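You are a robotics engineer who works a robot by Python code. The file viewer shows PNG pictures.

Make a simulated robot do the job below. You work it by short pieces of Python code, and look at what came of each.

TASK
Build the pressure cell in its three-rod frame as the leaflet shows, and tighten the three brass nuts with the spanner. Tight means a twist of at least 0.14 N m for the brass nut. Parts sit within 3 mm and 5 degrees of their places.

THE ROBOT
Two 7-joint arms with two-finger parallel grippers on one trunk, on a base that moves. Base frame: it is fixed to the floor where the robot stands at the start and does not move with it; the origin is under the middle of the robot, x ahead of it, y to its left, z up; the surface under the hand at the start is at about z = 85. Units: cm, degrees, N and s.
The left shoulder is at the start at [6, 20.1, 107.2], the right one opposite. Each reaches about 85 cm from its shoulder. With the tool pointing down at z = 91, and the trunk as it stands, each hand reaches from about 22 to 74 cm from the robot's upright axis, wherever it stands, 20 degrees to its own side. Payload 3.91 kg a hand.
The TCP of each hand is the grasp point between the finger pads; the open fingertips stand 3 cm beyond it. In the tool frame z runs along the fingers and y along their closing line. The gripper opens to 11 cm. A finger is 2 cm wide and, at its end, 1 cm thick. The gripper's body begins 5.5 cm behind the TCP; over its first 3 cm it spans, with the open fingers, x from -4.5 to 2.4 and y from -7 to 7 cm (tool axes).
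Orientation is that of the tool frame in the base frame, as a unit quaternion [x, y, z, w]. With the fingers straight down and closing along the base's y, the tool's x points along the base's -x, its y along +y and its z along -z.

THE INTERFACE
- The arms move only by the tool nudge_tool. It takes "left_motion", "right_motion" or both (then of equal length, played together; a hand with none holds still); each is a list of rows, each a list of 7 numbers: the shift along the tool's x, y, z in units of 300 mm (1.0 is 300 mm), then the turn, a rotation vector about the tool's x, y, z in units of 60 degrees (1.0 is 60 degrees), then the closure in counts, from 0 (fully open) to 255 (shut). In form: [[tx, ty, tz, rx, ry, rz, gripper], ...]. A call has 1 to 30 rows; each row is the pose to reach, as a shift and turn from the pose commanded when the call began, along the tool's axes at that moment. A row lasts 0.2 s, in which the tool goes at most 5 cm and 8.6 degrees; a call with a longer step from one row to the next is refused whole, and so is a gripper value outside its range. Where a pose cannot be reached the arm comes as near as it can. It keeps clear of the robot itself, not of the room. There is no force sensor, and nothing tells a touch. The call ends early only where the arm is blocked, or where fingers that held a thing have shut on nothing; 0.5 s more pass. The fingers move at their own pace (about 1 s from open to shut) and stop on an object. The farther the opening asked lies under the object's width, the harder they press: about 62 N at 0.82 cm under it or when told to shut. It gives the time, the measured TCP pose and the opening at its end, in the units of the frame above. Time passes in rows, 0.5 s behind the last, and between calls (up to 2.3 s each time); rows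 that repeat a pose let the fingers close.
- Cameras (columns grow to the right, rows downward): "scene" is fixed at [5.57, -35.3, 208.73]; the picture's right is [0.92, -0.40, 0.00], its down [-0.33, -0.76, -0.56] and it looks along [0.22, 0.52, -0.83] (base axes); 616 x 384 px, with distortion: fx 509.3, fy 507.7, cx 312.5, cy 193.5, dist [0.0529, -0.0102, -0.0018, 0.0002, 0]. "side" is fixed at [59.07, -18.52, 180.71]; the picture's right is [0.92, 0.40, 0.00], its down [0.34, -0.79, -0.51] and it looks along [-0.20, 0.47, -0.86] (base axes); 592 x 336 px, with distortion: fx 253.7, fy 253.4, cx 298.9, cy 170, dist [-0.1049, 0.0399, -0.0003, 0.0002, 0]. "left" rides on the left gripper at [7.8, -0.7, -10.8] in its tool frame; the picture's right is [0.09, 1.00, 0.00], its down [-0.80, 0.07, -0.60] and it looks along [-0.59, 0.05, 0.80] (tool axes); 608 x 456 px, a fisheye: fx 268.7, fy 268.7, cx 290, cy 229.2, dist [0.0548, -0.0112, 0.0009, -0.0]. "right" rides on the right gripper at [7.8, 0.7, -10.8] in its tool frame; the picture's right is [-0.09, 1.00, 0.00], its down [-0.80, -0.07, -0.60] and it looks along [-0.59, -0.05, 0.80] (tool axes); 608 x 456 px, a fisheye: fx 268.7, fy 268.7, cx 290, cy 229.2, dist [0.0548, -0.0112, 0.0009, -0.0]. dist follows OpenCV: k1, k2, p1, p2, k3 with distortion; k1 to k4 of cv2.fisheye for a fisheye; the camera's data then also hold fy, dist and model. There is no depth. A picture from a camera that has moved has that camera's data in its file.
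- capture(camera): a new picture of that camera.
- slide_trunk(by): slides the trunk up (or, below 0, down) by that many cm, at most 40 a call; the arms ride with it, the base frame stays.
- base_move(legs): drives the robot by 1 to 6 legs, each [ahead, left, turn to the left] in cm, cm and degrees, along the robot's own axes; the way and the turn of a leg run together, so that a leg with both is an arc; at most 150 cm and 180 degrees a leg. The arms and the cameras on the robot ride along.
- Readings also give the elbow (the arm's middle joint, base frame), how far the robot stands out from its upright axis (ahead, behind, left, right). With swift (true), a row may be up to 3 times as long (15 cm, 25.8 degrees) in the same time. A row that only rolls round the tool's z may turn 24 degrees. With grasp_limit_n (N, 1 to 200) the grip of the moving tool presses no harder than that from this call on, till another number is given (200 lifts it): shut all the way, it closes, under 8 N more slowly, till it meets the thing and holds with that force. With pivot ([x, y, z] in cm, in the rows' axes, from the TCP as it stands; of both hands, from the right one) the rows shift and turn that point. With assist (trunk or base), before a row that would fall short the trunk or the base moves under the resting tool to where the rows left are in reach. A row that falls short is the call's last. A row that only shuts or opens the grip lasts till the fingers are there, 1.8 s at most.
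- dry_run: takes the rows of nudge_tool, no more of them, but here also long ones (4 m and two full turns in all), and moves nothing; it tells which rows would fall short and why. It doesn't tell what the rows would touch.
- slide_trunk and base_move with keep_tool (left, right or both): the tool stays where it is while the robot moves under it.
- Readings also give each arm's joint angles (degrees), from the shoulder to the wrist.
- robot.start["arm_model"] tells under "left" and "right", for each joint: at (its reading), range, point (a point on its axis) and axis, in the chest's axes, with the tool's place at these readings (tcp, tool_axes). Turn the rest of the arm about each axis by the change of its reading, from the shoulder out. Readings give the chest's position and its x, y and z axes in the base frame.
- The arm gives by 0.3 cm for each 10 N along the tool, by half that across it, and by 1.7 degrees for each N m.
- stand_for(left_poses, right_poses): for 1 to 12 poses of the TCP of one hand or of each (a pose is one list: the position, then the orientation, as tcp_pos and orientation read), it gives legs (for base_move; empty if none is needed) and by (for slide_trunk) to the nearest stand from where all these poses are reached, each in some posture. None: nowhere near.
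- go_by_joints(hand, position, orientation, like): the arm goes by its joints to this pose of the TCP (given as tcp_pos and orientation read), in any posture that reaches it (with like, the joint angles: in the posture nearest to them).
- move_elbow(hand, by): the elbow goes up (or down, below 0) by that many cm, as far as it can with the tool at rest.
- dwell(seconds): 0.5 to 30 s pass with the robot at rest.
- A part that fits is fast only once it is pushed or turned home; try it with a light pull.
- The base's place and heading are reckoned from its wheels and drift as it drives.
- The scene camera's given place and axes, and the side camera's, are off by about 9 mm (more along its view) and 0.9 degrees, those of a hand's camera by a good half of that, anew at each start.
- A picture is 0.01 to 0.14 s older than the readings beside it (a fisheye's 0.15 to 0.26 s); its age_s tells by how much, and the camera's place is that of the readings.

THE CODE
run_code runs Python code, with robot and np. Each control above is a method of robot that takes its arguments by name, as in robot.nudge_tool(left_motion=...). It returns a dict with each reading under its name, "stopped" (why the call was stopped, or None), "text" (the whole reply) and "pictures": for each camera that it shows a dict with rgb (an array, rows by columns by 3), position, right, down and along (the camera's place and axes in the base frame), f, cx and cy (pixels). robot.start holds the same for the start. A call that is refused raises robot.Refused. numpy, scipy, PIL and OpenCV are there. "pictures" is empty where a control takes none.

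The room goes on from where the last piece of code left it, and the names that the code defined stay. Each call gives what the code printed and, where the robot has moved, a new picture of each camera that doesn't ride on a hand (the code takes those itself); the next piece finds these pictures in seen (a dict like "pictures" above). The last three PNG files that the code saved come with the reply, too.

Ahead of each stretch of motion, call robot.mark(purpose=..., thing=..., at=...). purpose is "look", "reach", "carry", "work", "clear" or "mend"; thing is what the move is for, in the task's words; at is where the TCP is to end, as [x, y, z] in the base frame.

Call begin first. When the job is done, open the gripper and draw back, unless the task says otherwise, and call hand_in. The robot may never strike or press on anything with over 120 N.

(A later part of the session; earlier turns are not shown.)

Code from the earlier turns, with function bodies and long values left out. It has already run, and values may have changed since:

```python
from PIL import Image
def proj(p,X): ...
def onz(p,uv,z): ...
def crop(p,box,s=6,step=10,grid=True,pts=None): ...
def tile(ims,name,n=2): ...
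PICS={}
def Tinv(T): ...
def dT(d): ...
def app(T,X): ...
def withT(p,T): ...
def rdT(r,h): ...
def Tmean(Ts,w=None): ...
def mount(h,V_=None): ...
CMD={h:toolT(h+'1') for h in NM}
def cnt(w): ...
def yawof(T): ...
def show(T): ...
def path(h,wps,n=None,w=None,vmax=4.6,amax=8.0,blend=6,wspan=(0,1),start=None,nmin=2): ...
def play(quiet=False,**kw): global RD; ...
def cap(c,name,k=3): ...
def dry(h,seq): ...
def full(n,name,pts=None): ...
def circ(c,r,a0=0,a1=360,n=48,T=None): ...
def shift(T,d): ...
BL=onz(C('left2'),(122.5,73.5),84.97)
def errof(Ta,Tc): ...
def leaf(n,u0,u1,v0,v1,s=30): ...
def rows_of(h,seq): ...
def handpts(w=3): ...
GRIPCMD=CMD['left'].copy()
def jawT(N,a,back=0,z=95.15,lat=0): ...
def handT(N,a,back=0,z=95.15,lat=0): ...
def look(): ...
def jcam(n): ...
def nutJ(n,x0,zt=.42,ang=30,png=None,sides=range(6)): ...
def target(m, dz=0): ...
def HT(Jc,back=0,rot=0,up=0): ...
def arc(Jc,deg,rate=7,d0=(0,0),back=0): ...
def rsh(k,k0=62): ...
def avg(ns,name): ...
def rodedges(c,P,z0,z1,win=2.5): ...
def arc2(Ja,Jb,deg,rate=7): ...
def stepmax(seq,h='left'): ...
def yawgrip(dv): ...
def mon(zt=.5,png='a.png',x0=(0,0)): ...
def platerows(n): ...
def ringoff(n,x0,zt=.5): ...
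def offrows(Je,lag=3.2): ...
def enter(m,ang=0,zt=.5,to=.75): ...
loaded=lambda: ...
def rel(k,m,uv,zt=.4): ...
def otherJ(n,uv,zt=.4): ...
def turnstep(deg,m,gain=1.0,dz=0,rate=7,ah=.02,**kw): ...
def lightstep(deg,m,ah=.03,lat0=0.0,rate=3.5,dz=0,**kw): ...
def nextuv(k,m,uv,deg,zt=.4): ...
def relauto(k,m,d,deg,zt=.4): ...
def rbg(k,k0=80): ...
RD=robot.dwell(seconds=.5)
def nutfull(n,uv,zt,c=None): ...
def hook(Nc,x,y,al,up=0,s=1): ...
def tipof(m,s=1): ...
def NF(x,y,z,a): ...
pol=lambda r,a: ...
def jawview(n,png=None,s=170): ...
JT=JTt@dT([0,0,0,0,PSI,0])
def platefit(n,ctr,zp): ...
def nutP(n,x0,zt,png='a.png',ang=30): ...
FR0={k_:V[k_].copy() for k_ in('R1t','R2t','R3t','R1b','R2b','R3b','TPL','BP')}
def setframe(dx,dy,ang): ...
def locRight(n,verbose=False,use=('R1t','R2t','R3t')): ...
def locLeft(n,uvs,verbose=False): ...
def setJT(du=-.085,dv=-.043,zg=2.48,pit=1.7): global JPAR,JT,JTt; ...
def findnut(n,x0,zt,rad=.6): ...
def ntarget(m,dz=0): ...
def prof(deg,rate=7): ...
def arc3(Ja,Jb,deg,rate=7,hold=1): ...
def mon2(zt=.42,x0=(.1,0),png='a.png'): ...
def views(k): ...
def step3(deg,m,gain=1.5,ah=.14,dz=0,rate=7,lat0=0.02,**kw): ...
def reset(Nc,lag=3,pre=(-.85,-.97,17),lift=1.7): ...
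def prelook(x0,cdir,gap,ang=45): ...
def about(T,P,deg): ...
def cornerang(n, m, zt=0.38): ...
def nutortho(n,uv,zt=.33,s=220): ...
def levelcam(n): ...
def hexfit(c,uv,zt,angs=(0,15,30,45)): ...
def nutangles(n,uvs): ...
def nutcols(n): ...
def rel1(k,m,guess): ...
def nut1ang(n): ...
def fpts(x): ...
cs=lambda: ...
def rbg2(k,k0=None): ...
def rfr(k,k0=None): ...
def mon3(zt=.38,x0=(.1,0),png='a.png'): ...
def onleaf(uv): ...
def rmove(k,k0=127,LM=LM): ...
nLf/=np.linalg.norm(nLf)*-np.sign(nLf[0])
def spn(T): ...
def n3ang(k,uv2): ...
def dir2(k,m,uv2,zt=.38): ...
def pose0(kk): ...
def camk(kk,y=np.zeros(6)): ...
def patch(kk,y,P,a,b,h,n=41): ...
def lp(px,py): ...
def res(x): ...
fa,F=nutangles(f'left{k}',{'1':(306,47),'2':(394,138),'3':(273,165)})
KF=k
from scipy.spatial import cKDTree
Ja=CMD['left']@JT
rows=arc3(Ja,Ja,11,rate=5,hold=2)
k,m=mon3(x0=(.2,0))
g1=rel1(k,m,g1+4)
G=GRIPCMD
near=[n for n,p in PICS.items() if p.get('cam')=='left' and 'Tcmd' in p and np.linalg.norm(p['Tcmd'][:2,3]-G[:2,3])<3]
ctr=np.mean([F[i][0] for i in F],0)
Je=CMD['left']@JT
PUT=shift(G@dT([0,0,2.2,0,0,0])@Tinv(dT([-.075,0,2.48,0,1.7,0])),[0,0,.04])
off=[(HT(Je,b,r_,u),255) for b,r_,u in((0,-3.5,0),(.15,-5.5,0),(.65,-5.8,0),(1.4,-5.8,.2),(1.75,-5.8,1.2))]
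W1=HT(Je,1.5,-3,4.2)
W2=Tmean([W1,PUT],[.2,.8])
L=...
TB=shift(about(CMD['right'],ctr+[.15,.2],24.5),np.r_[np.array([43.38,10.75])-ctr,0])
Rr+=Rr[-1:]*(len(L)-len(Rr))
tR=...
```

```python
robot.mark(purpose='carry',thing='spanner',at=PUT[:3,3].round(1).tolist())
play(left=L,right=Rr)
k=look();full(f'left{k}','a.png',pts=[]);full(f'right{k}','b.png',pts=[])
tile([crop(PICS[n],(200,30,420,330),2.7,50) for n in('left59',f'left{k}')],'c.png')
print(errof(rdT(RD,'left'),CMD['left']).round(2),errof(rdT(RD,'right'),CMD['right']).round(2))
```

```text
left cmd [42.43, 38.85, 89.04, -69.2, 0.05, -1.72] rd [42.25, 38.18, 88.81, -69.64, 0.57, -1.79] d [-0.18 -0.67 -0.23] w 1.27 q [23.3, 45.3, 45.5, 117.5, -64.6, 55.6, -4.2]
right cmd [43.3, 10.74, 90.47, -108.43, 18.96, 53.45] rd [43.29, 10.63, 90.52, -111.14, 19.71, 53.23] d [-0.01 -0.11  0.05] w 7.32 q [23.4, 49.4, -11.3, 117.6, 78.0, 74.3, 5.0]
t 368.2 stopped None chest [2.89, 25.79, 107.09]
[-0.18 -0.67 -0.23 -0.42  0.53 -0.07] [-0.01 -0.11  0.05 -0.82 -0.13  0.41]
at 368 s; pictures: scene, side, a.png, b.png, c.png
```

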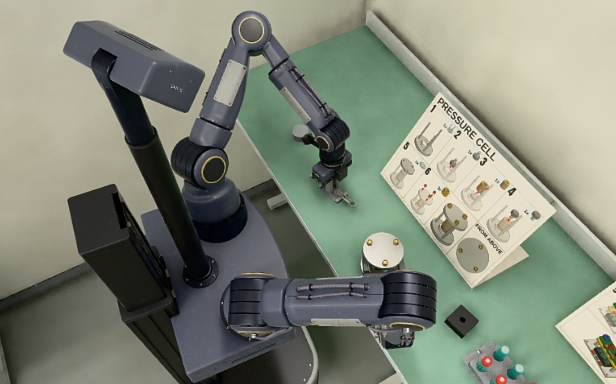

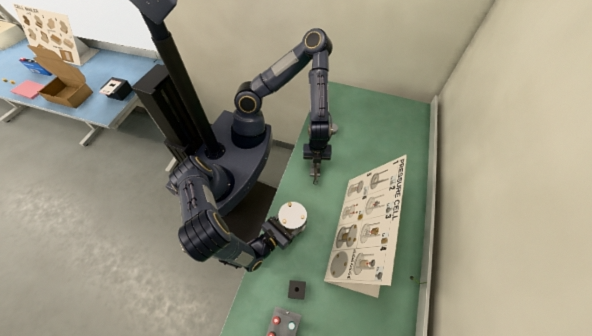

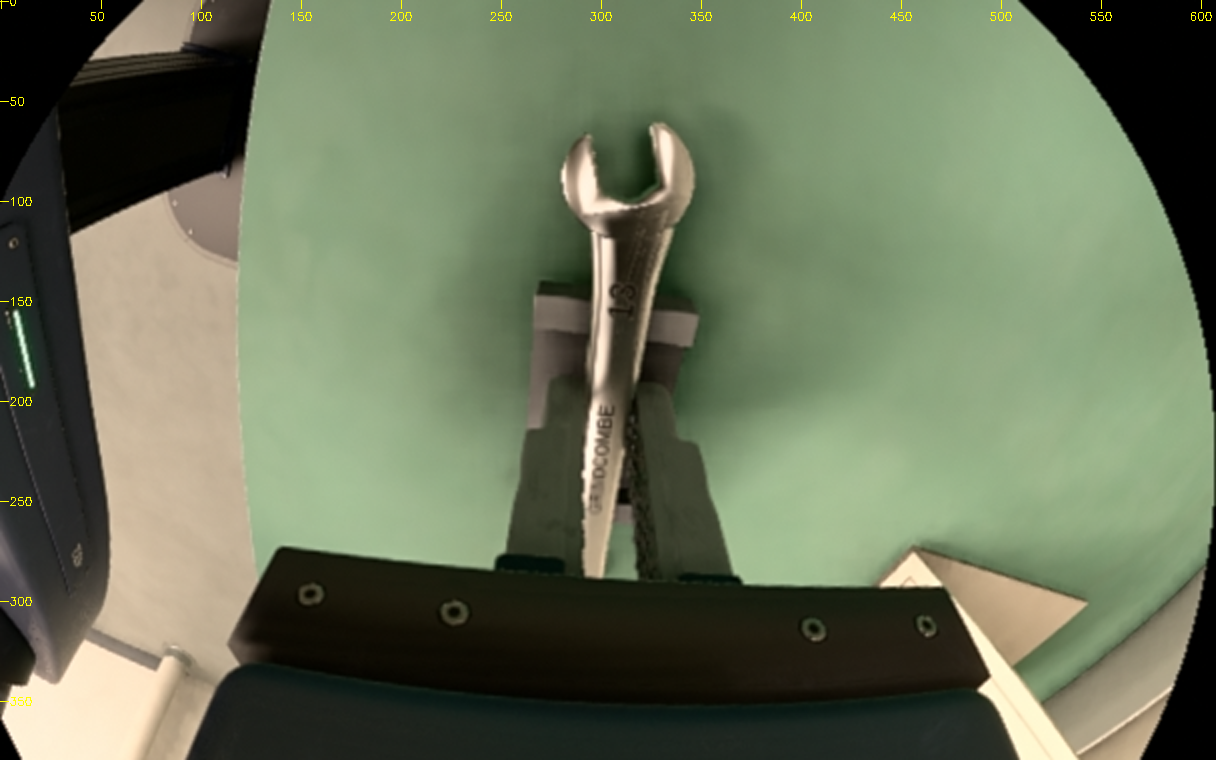

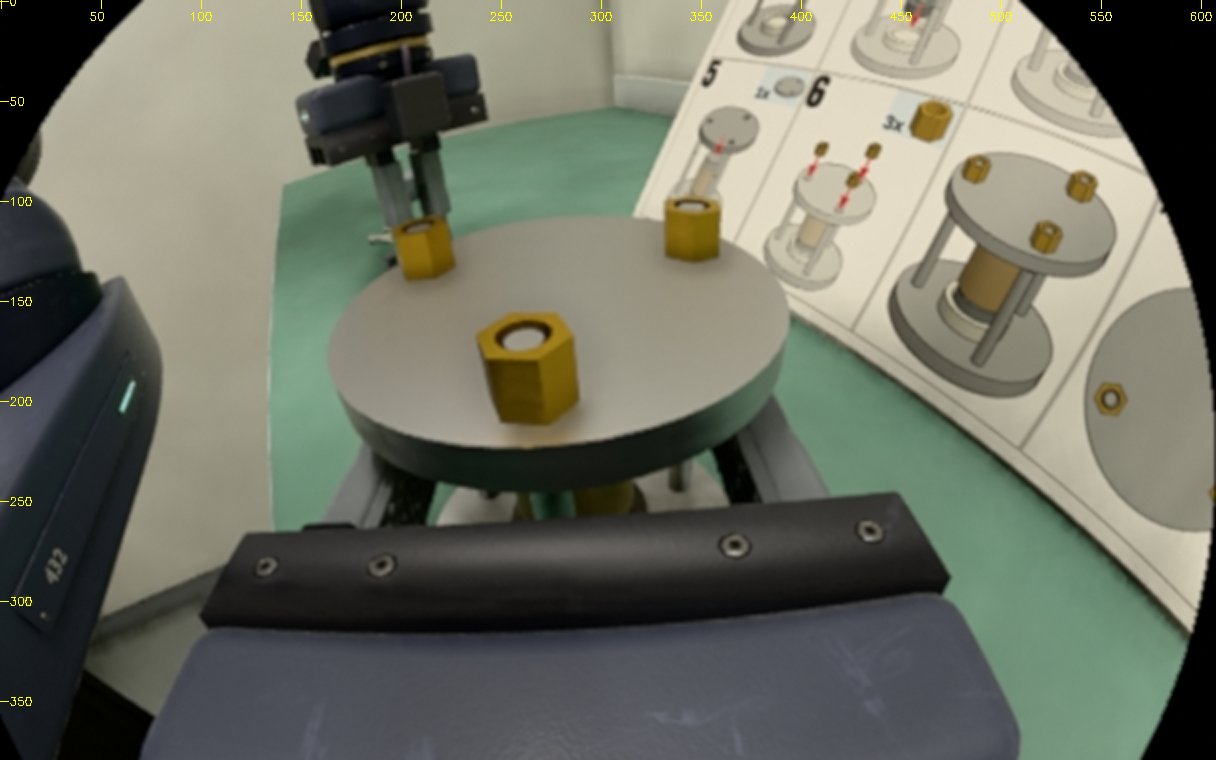

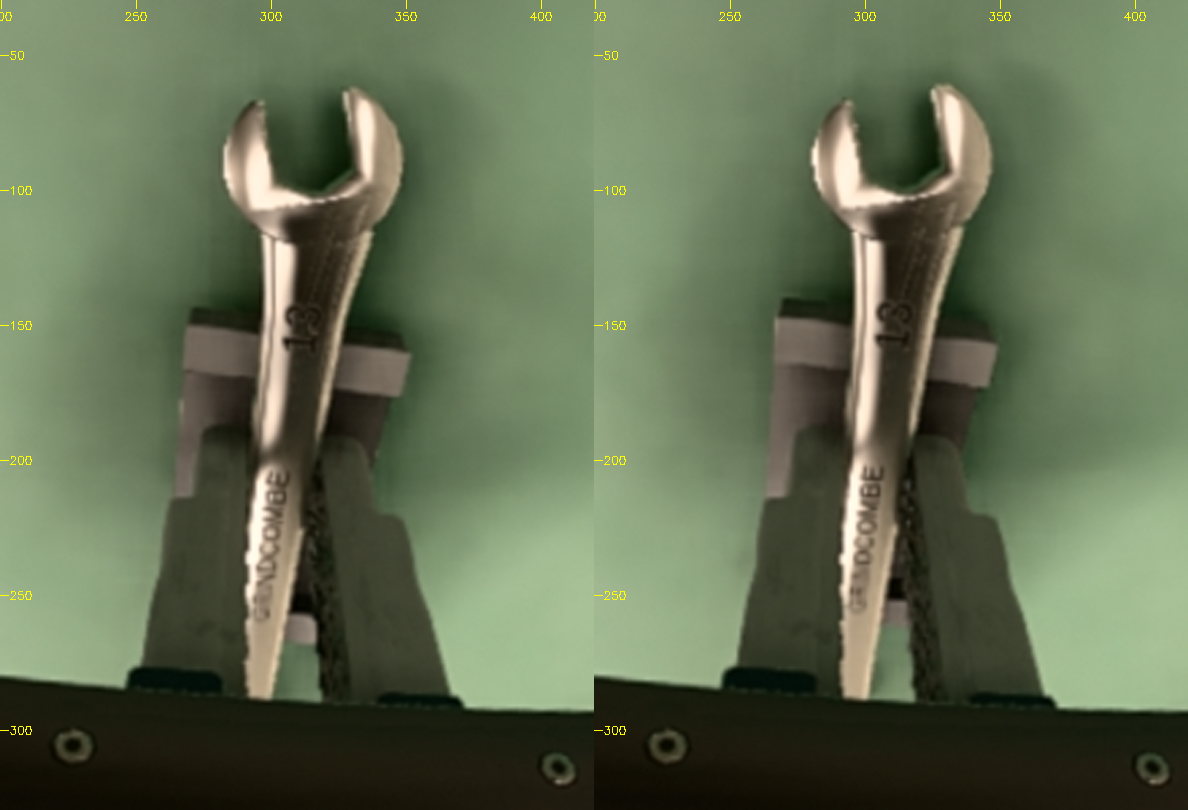

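```python
TL=shift(CMD['left'],[-1,0,14]);zr=CMD['right'][:3,2].copy();zr[2]=0;zr/=np.linalg.norm(zr)
TRb=shift(CMD['right'],-zr*13+[0,0,1.2])
L=[(CMD['left'],cnt(3.6))]*3;Rr=[(CMD['right'],cnt(10.6))]*3
L2=[(T,g) for (T,_),g in zip(path('left',[TL],n=8),np.linspace(cnt(3.6),cnt(9),8))];R2=[(T,cnt(10.6)) for T,_ in path('right',[TRb],n=8)]
t=robot.dry_run(left_motion=rows_of('left',L2),right_motion=rows_of('right',R2))['text'];print(t)
if t.startswith('every row'):
    robot.mark(purpose='clear',thing='spanner and three-rod frame',at=TL[:3,3].round(1).tolist())
    play(left=L[:1],right=Rr[:1],quiet=True);print(RD['left_width'],RD['right_width'])
    play(left=L2+L2[-1:],right=R2+R2[-1:])
    k=look();full(f'left{k}','a.png',pts=[]);full(f'right{k}','b.png',pts=[])
    Image.fromarray(crop(PICS[f'right{k}'],(190,20,380,210),5,20)).save('c.png')
```

```text
every row is in reach
3.59 10.6
left cmd [41.43, 38.85, 103.04, -69.2, 0.05, -1.72] rd [41.04, 38.26, 102.95, -69.8, 0.63, -1.7] d [-0.39 -0.59 -0.09] w 9.01 q [27.2, 28.0, 61.1, 111.6, -42.7, 71.4, -16.2]
right cmd [38.95, -1.51, 91.67, -108.43, 18.96, 53.45] rd [38.71, -1.59, 91.69, -107.08, 19.26, 53.4] d [-0.24 -0.08  0.02] w 10.6 q [34.7, 44.6, -21.1, 110.4, 61.1, 89.1, 9.2]
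t 372.0 stopped None chest [2.8, 25.81, 107.05]
at 372 s; pictures: scene, side, a.png, b.png, c.png
```

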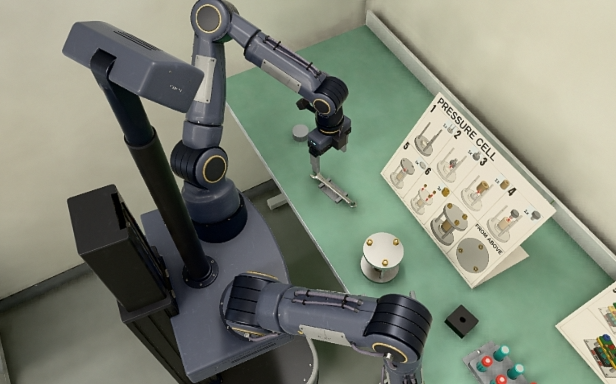

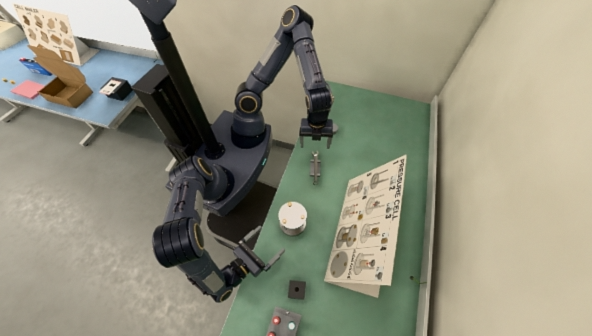

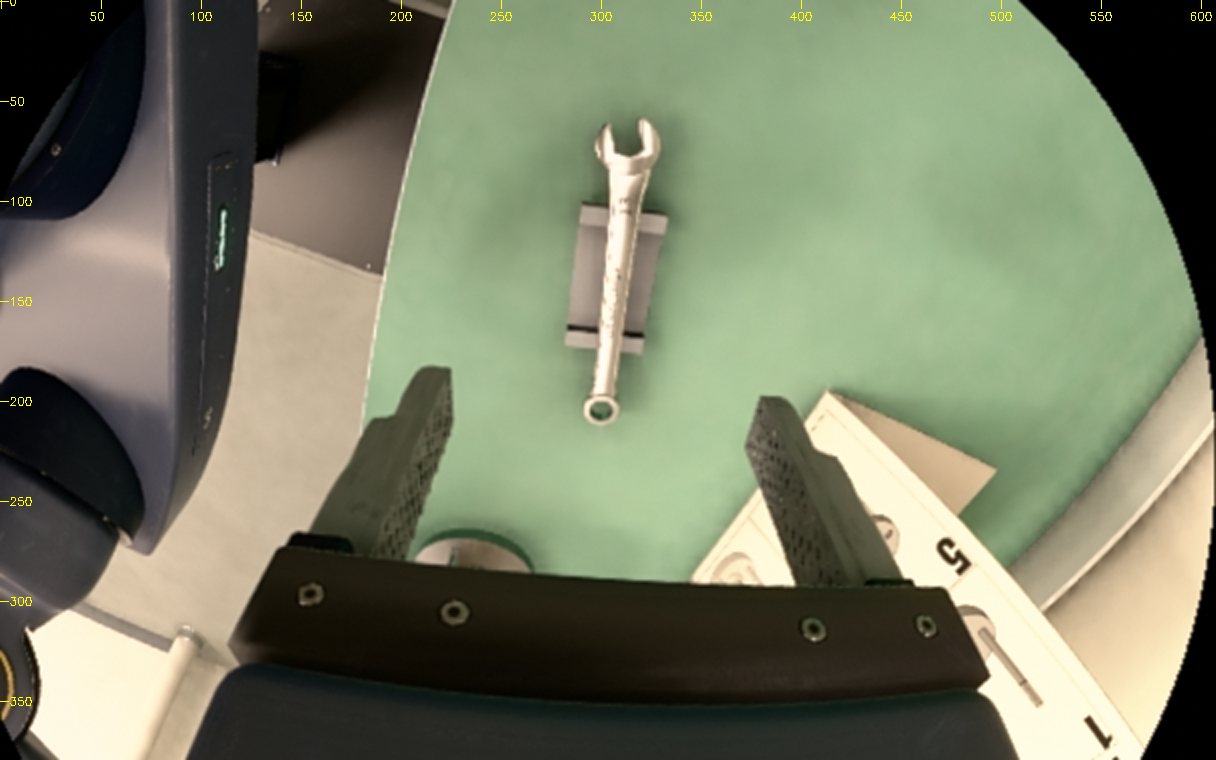

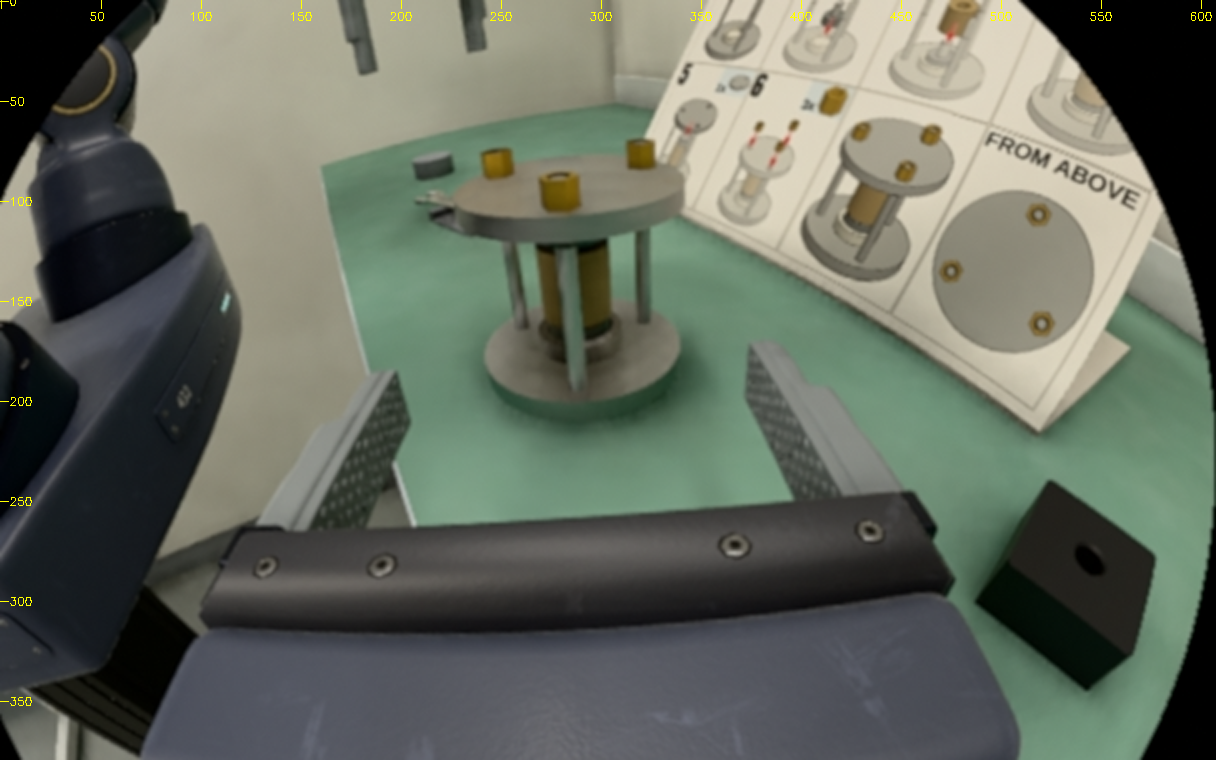

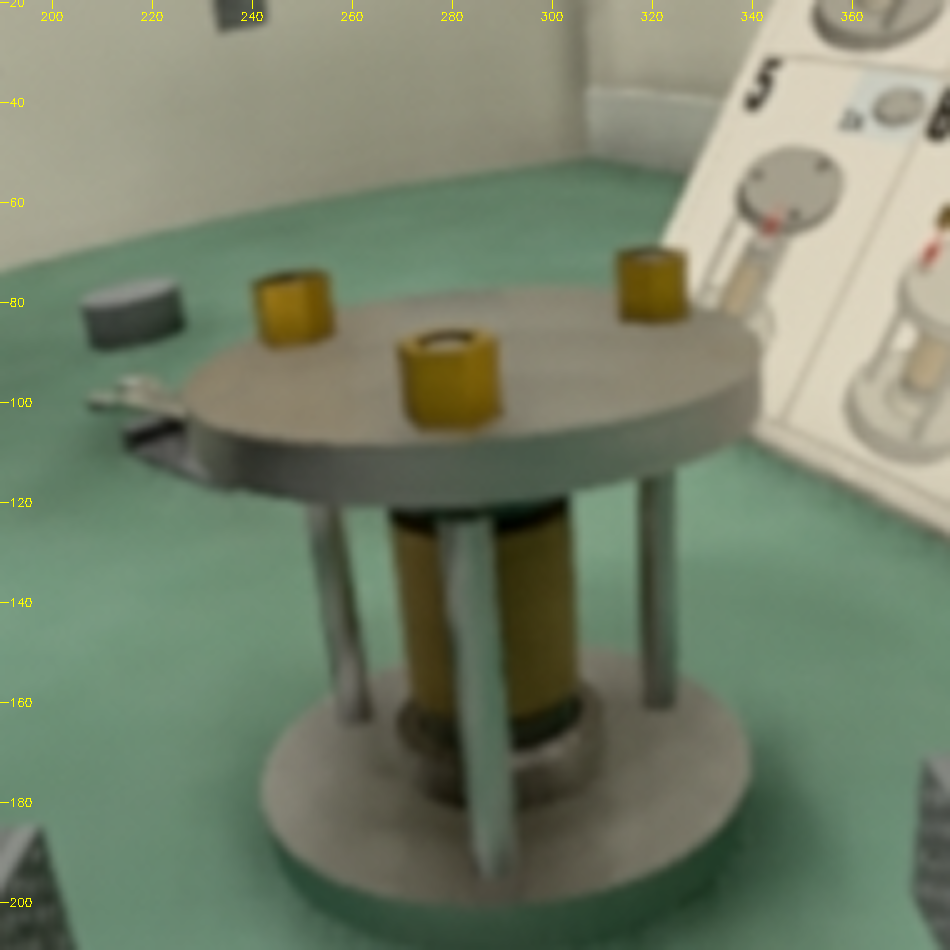

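```python
cap('side','sideX');cap('scene','sceneX')
s0=robot.start['pictures']
tile([np.asarray(s0['scene']['rgb'],np.uint8),np.asarray(PICS['sceneX']['rgb'],np.uint8),np.asarray(s0['side']['rgb'],np.uint8),np.asarray(PICS['sideX']['rgb'],np.uint8)],'a.png')
c=withT(PICS[f'right{k}'],rdT(RD,'right')@mount('right'))
B={i:np.ravel(onz(c,np.array([uv],float),86.02)) for i,uv in {1:(288.5,193.5),2:(260.3,162.3),3:(321.5,159.5)}.items()}
cb=np.mean(list(B.values()),0);d=B[3]-B[2];print(cb.round(2),'frame angle',np.degrees(np.arctan2(d[1],d[0]))+60,np.linalg.norm(d))
pts=[circ(np.r_[cb[:2],z],r,0,350,36) for z,r in((94.37,5.02),(86.0,5.02))]+[circ(np.r_[cb[:2],z],1.72,160,340,8) for z in(88.5,91.5)]
Image.fromarray(crop(PICS[f'right{k}'],(200,50,370,220),5,20,pts=proj(c,np.vstack(pts)))).save('b.png')
Image.fromarray(leaf('sceneX',0,1,0,1,s=26)).save('c.png')
```

```text
[43.38 11.3  86.02] frame angle 37.091509876167834 6.728635319041736
at 372 s; pictures: a.png, b.png, c.png
```

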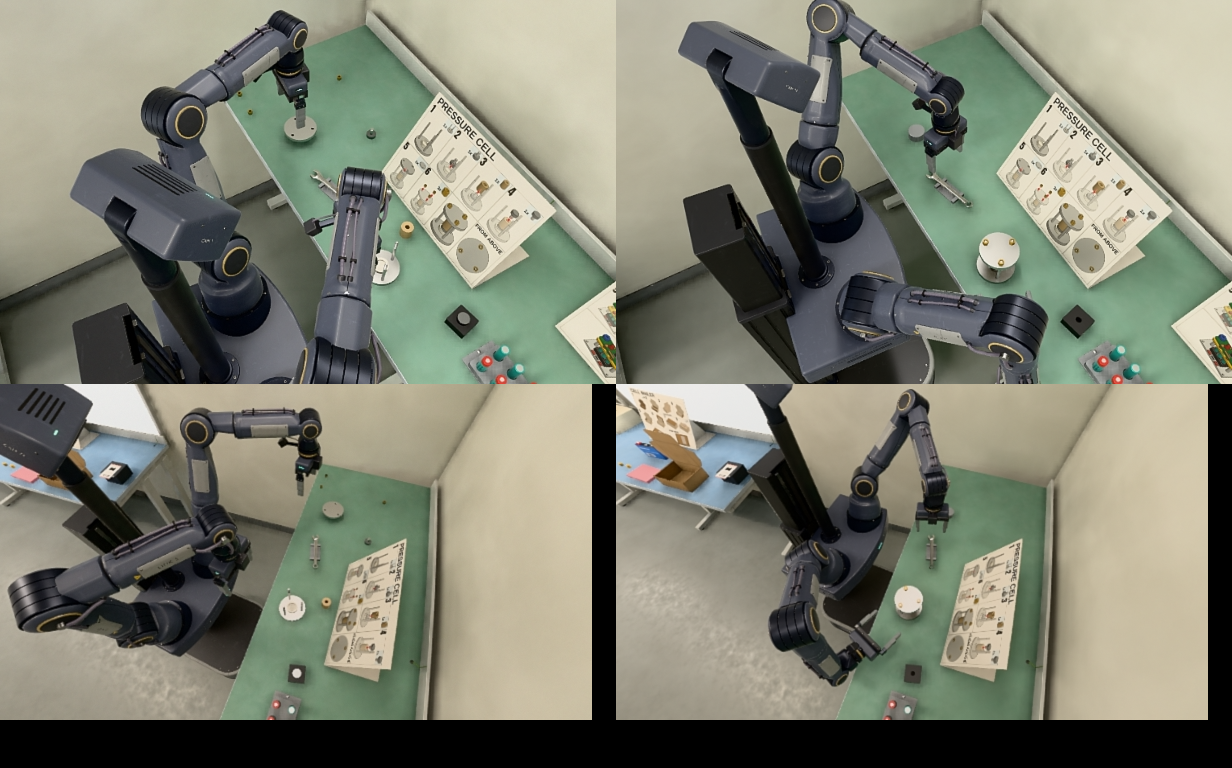

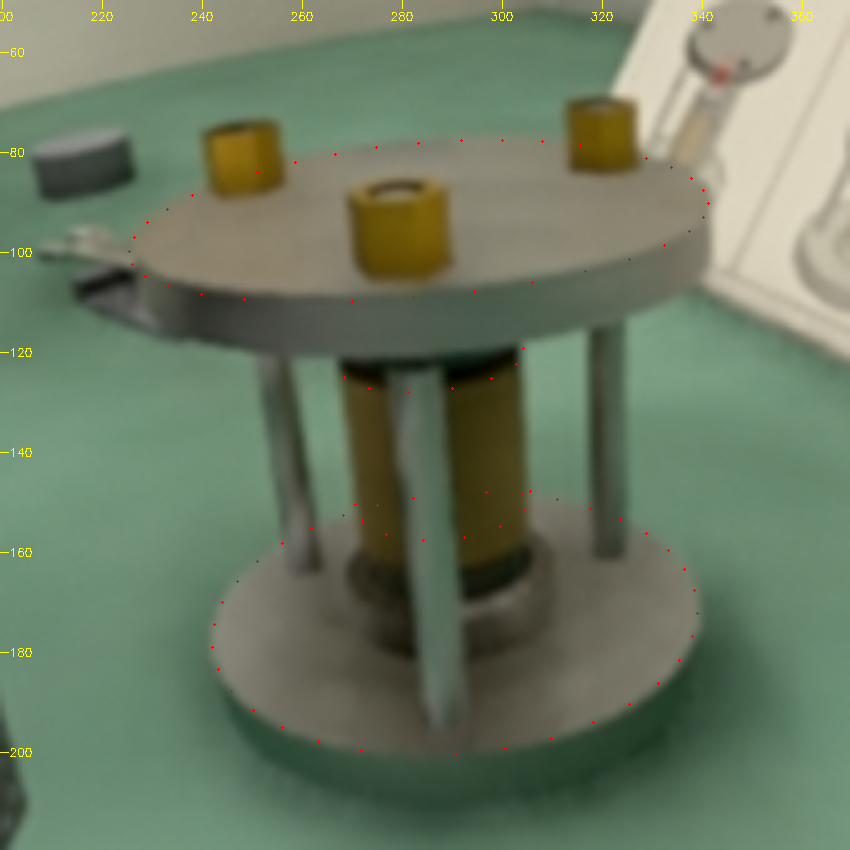

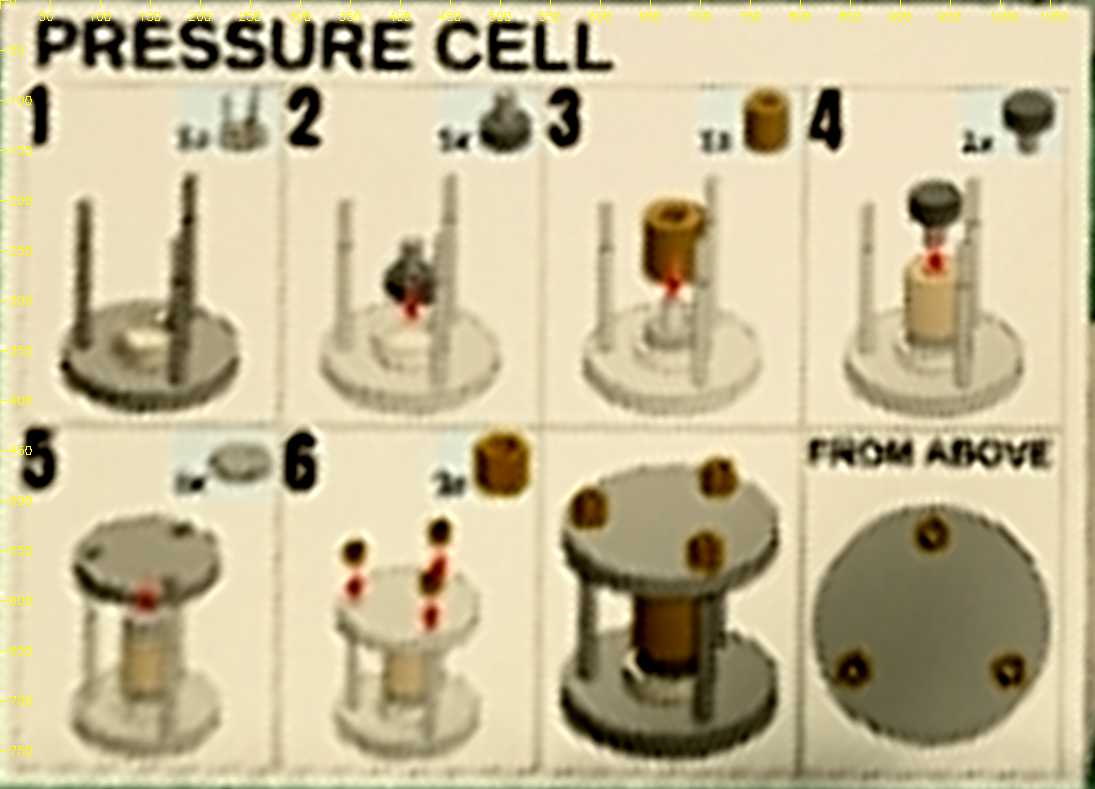

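Request:
hand_in()

```text
Handed in.
```

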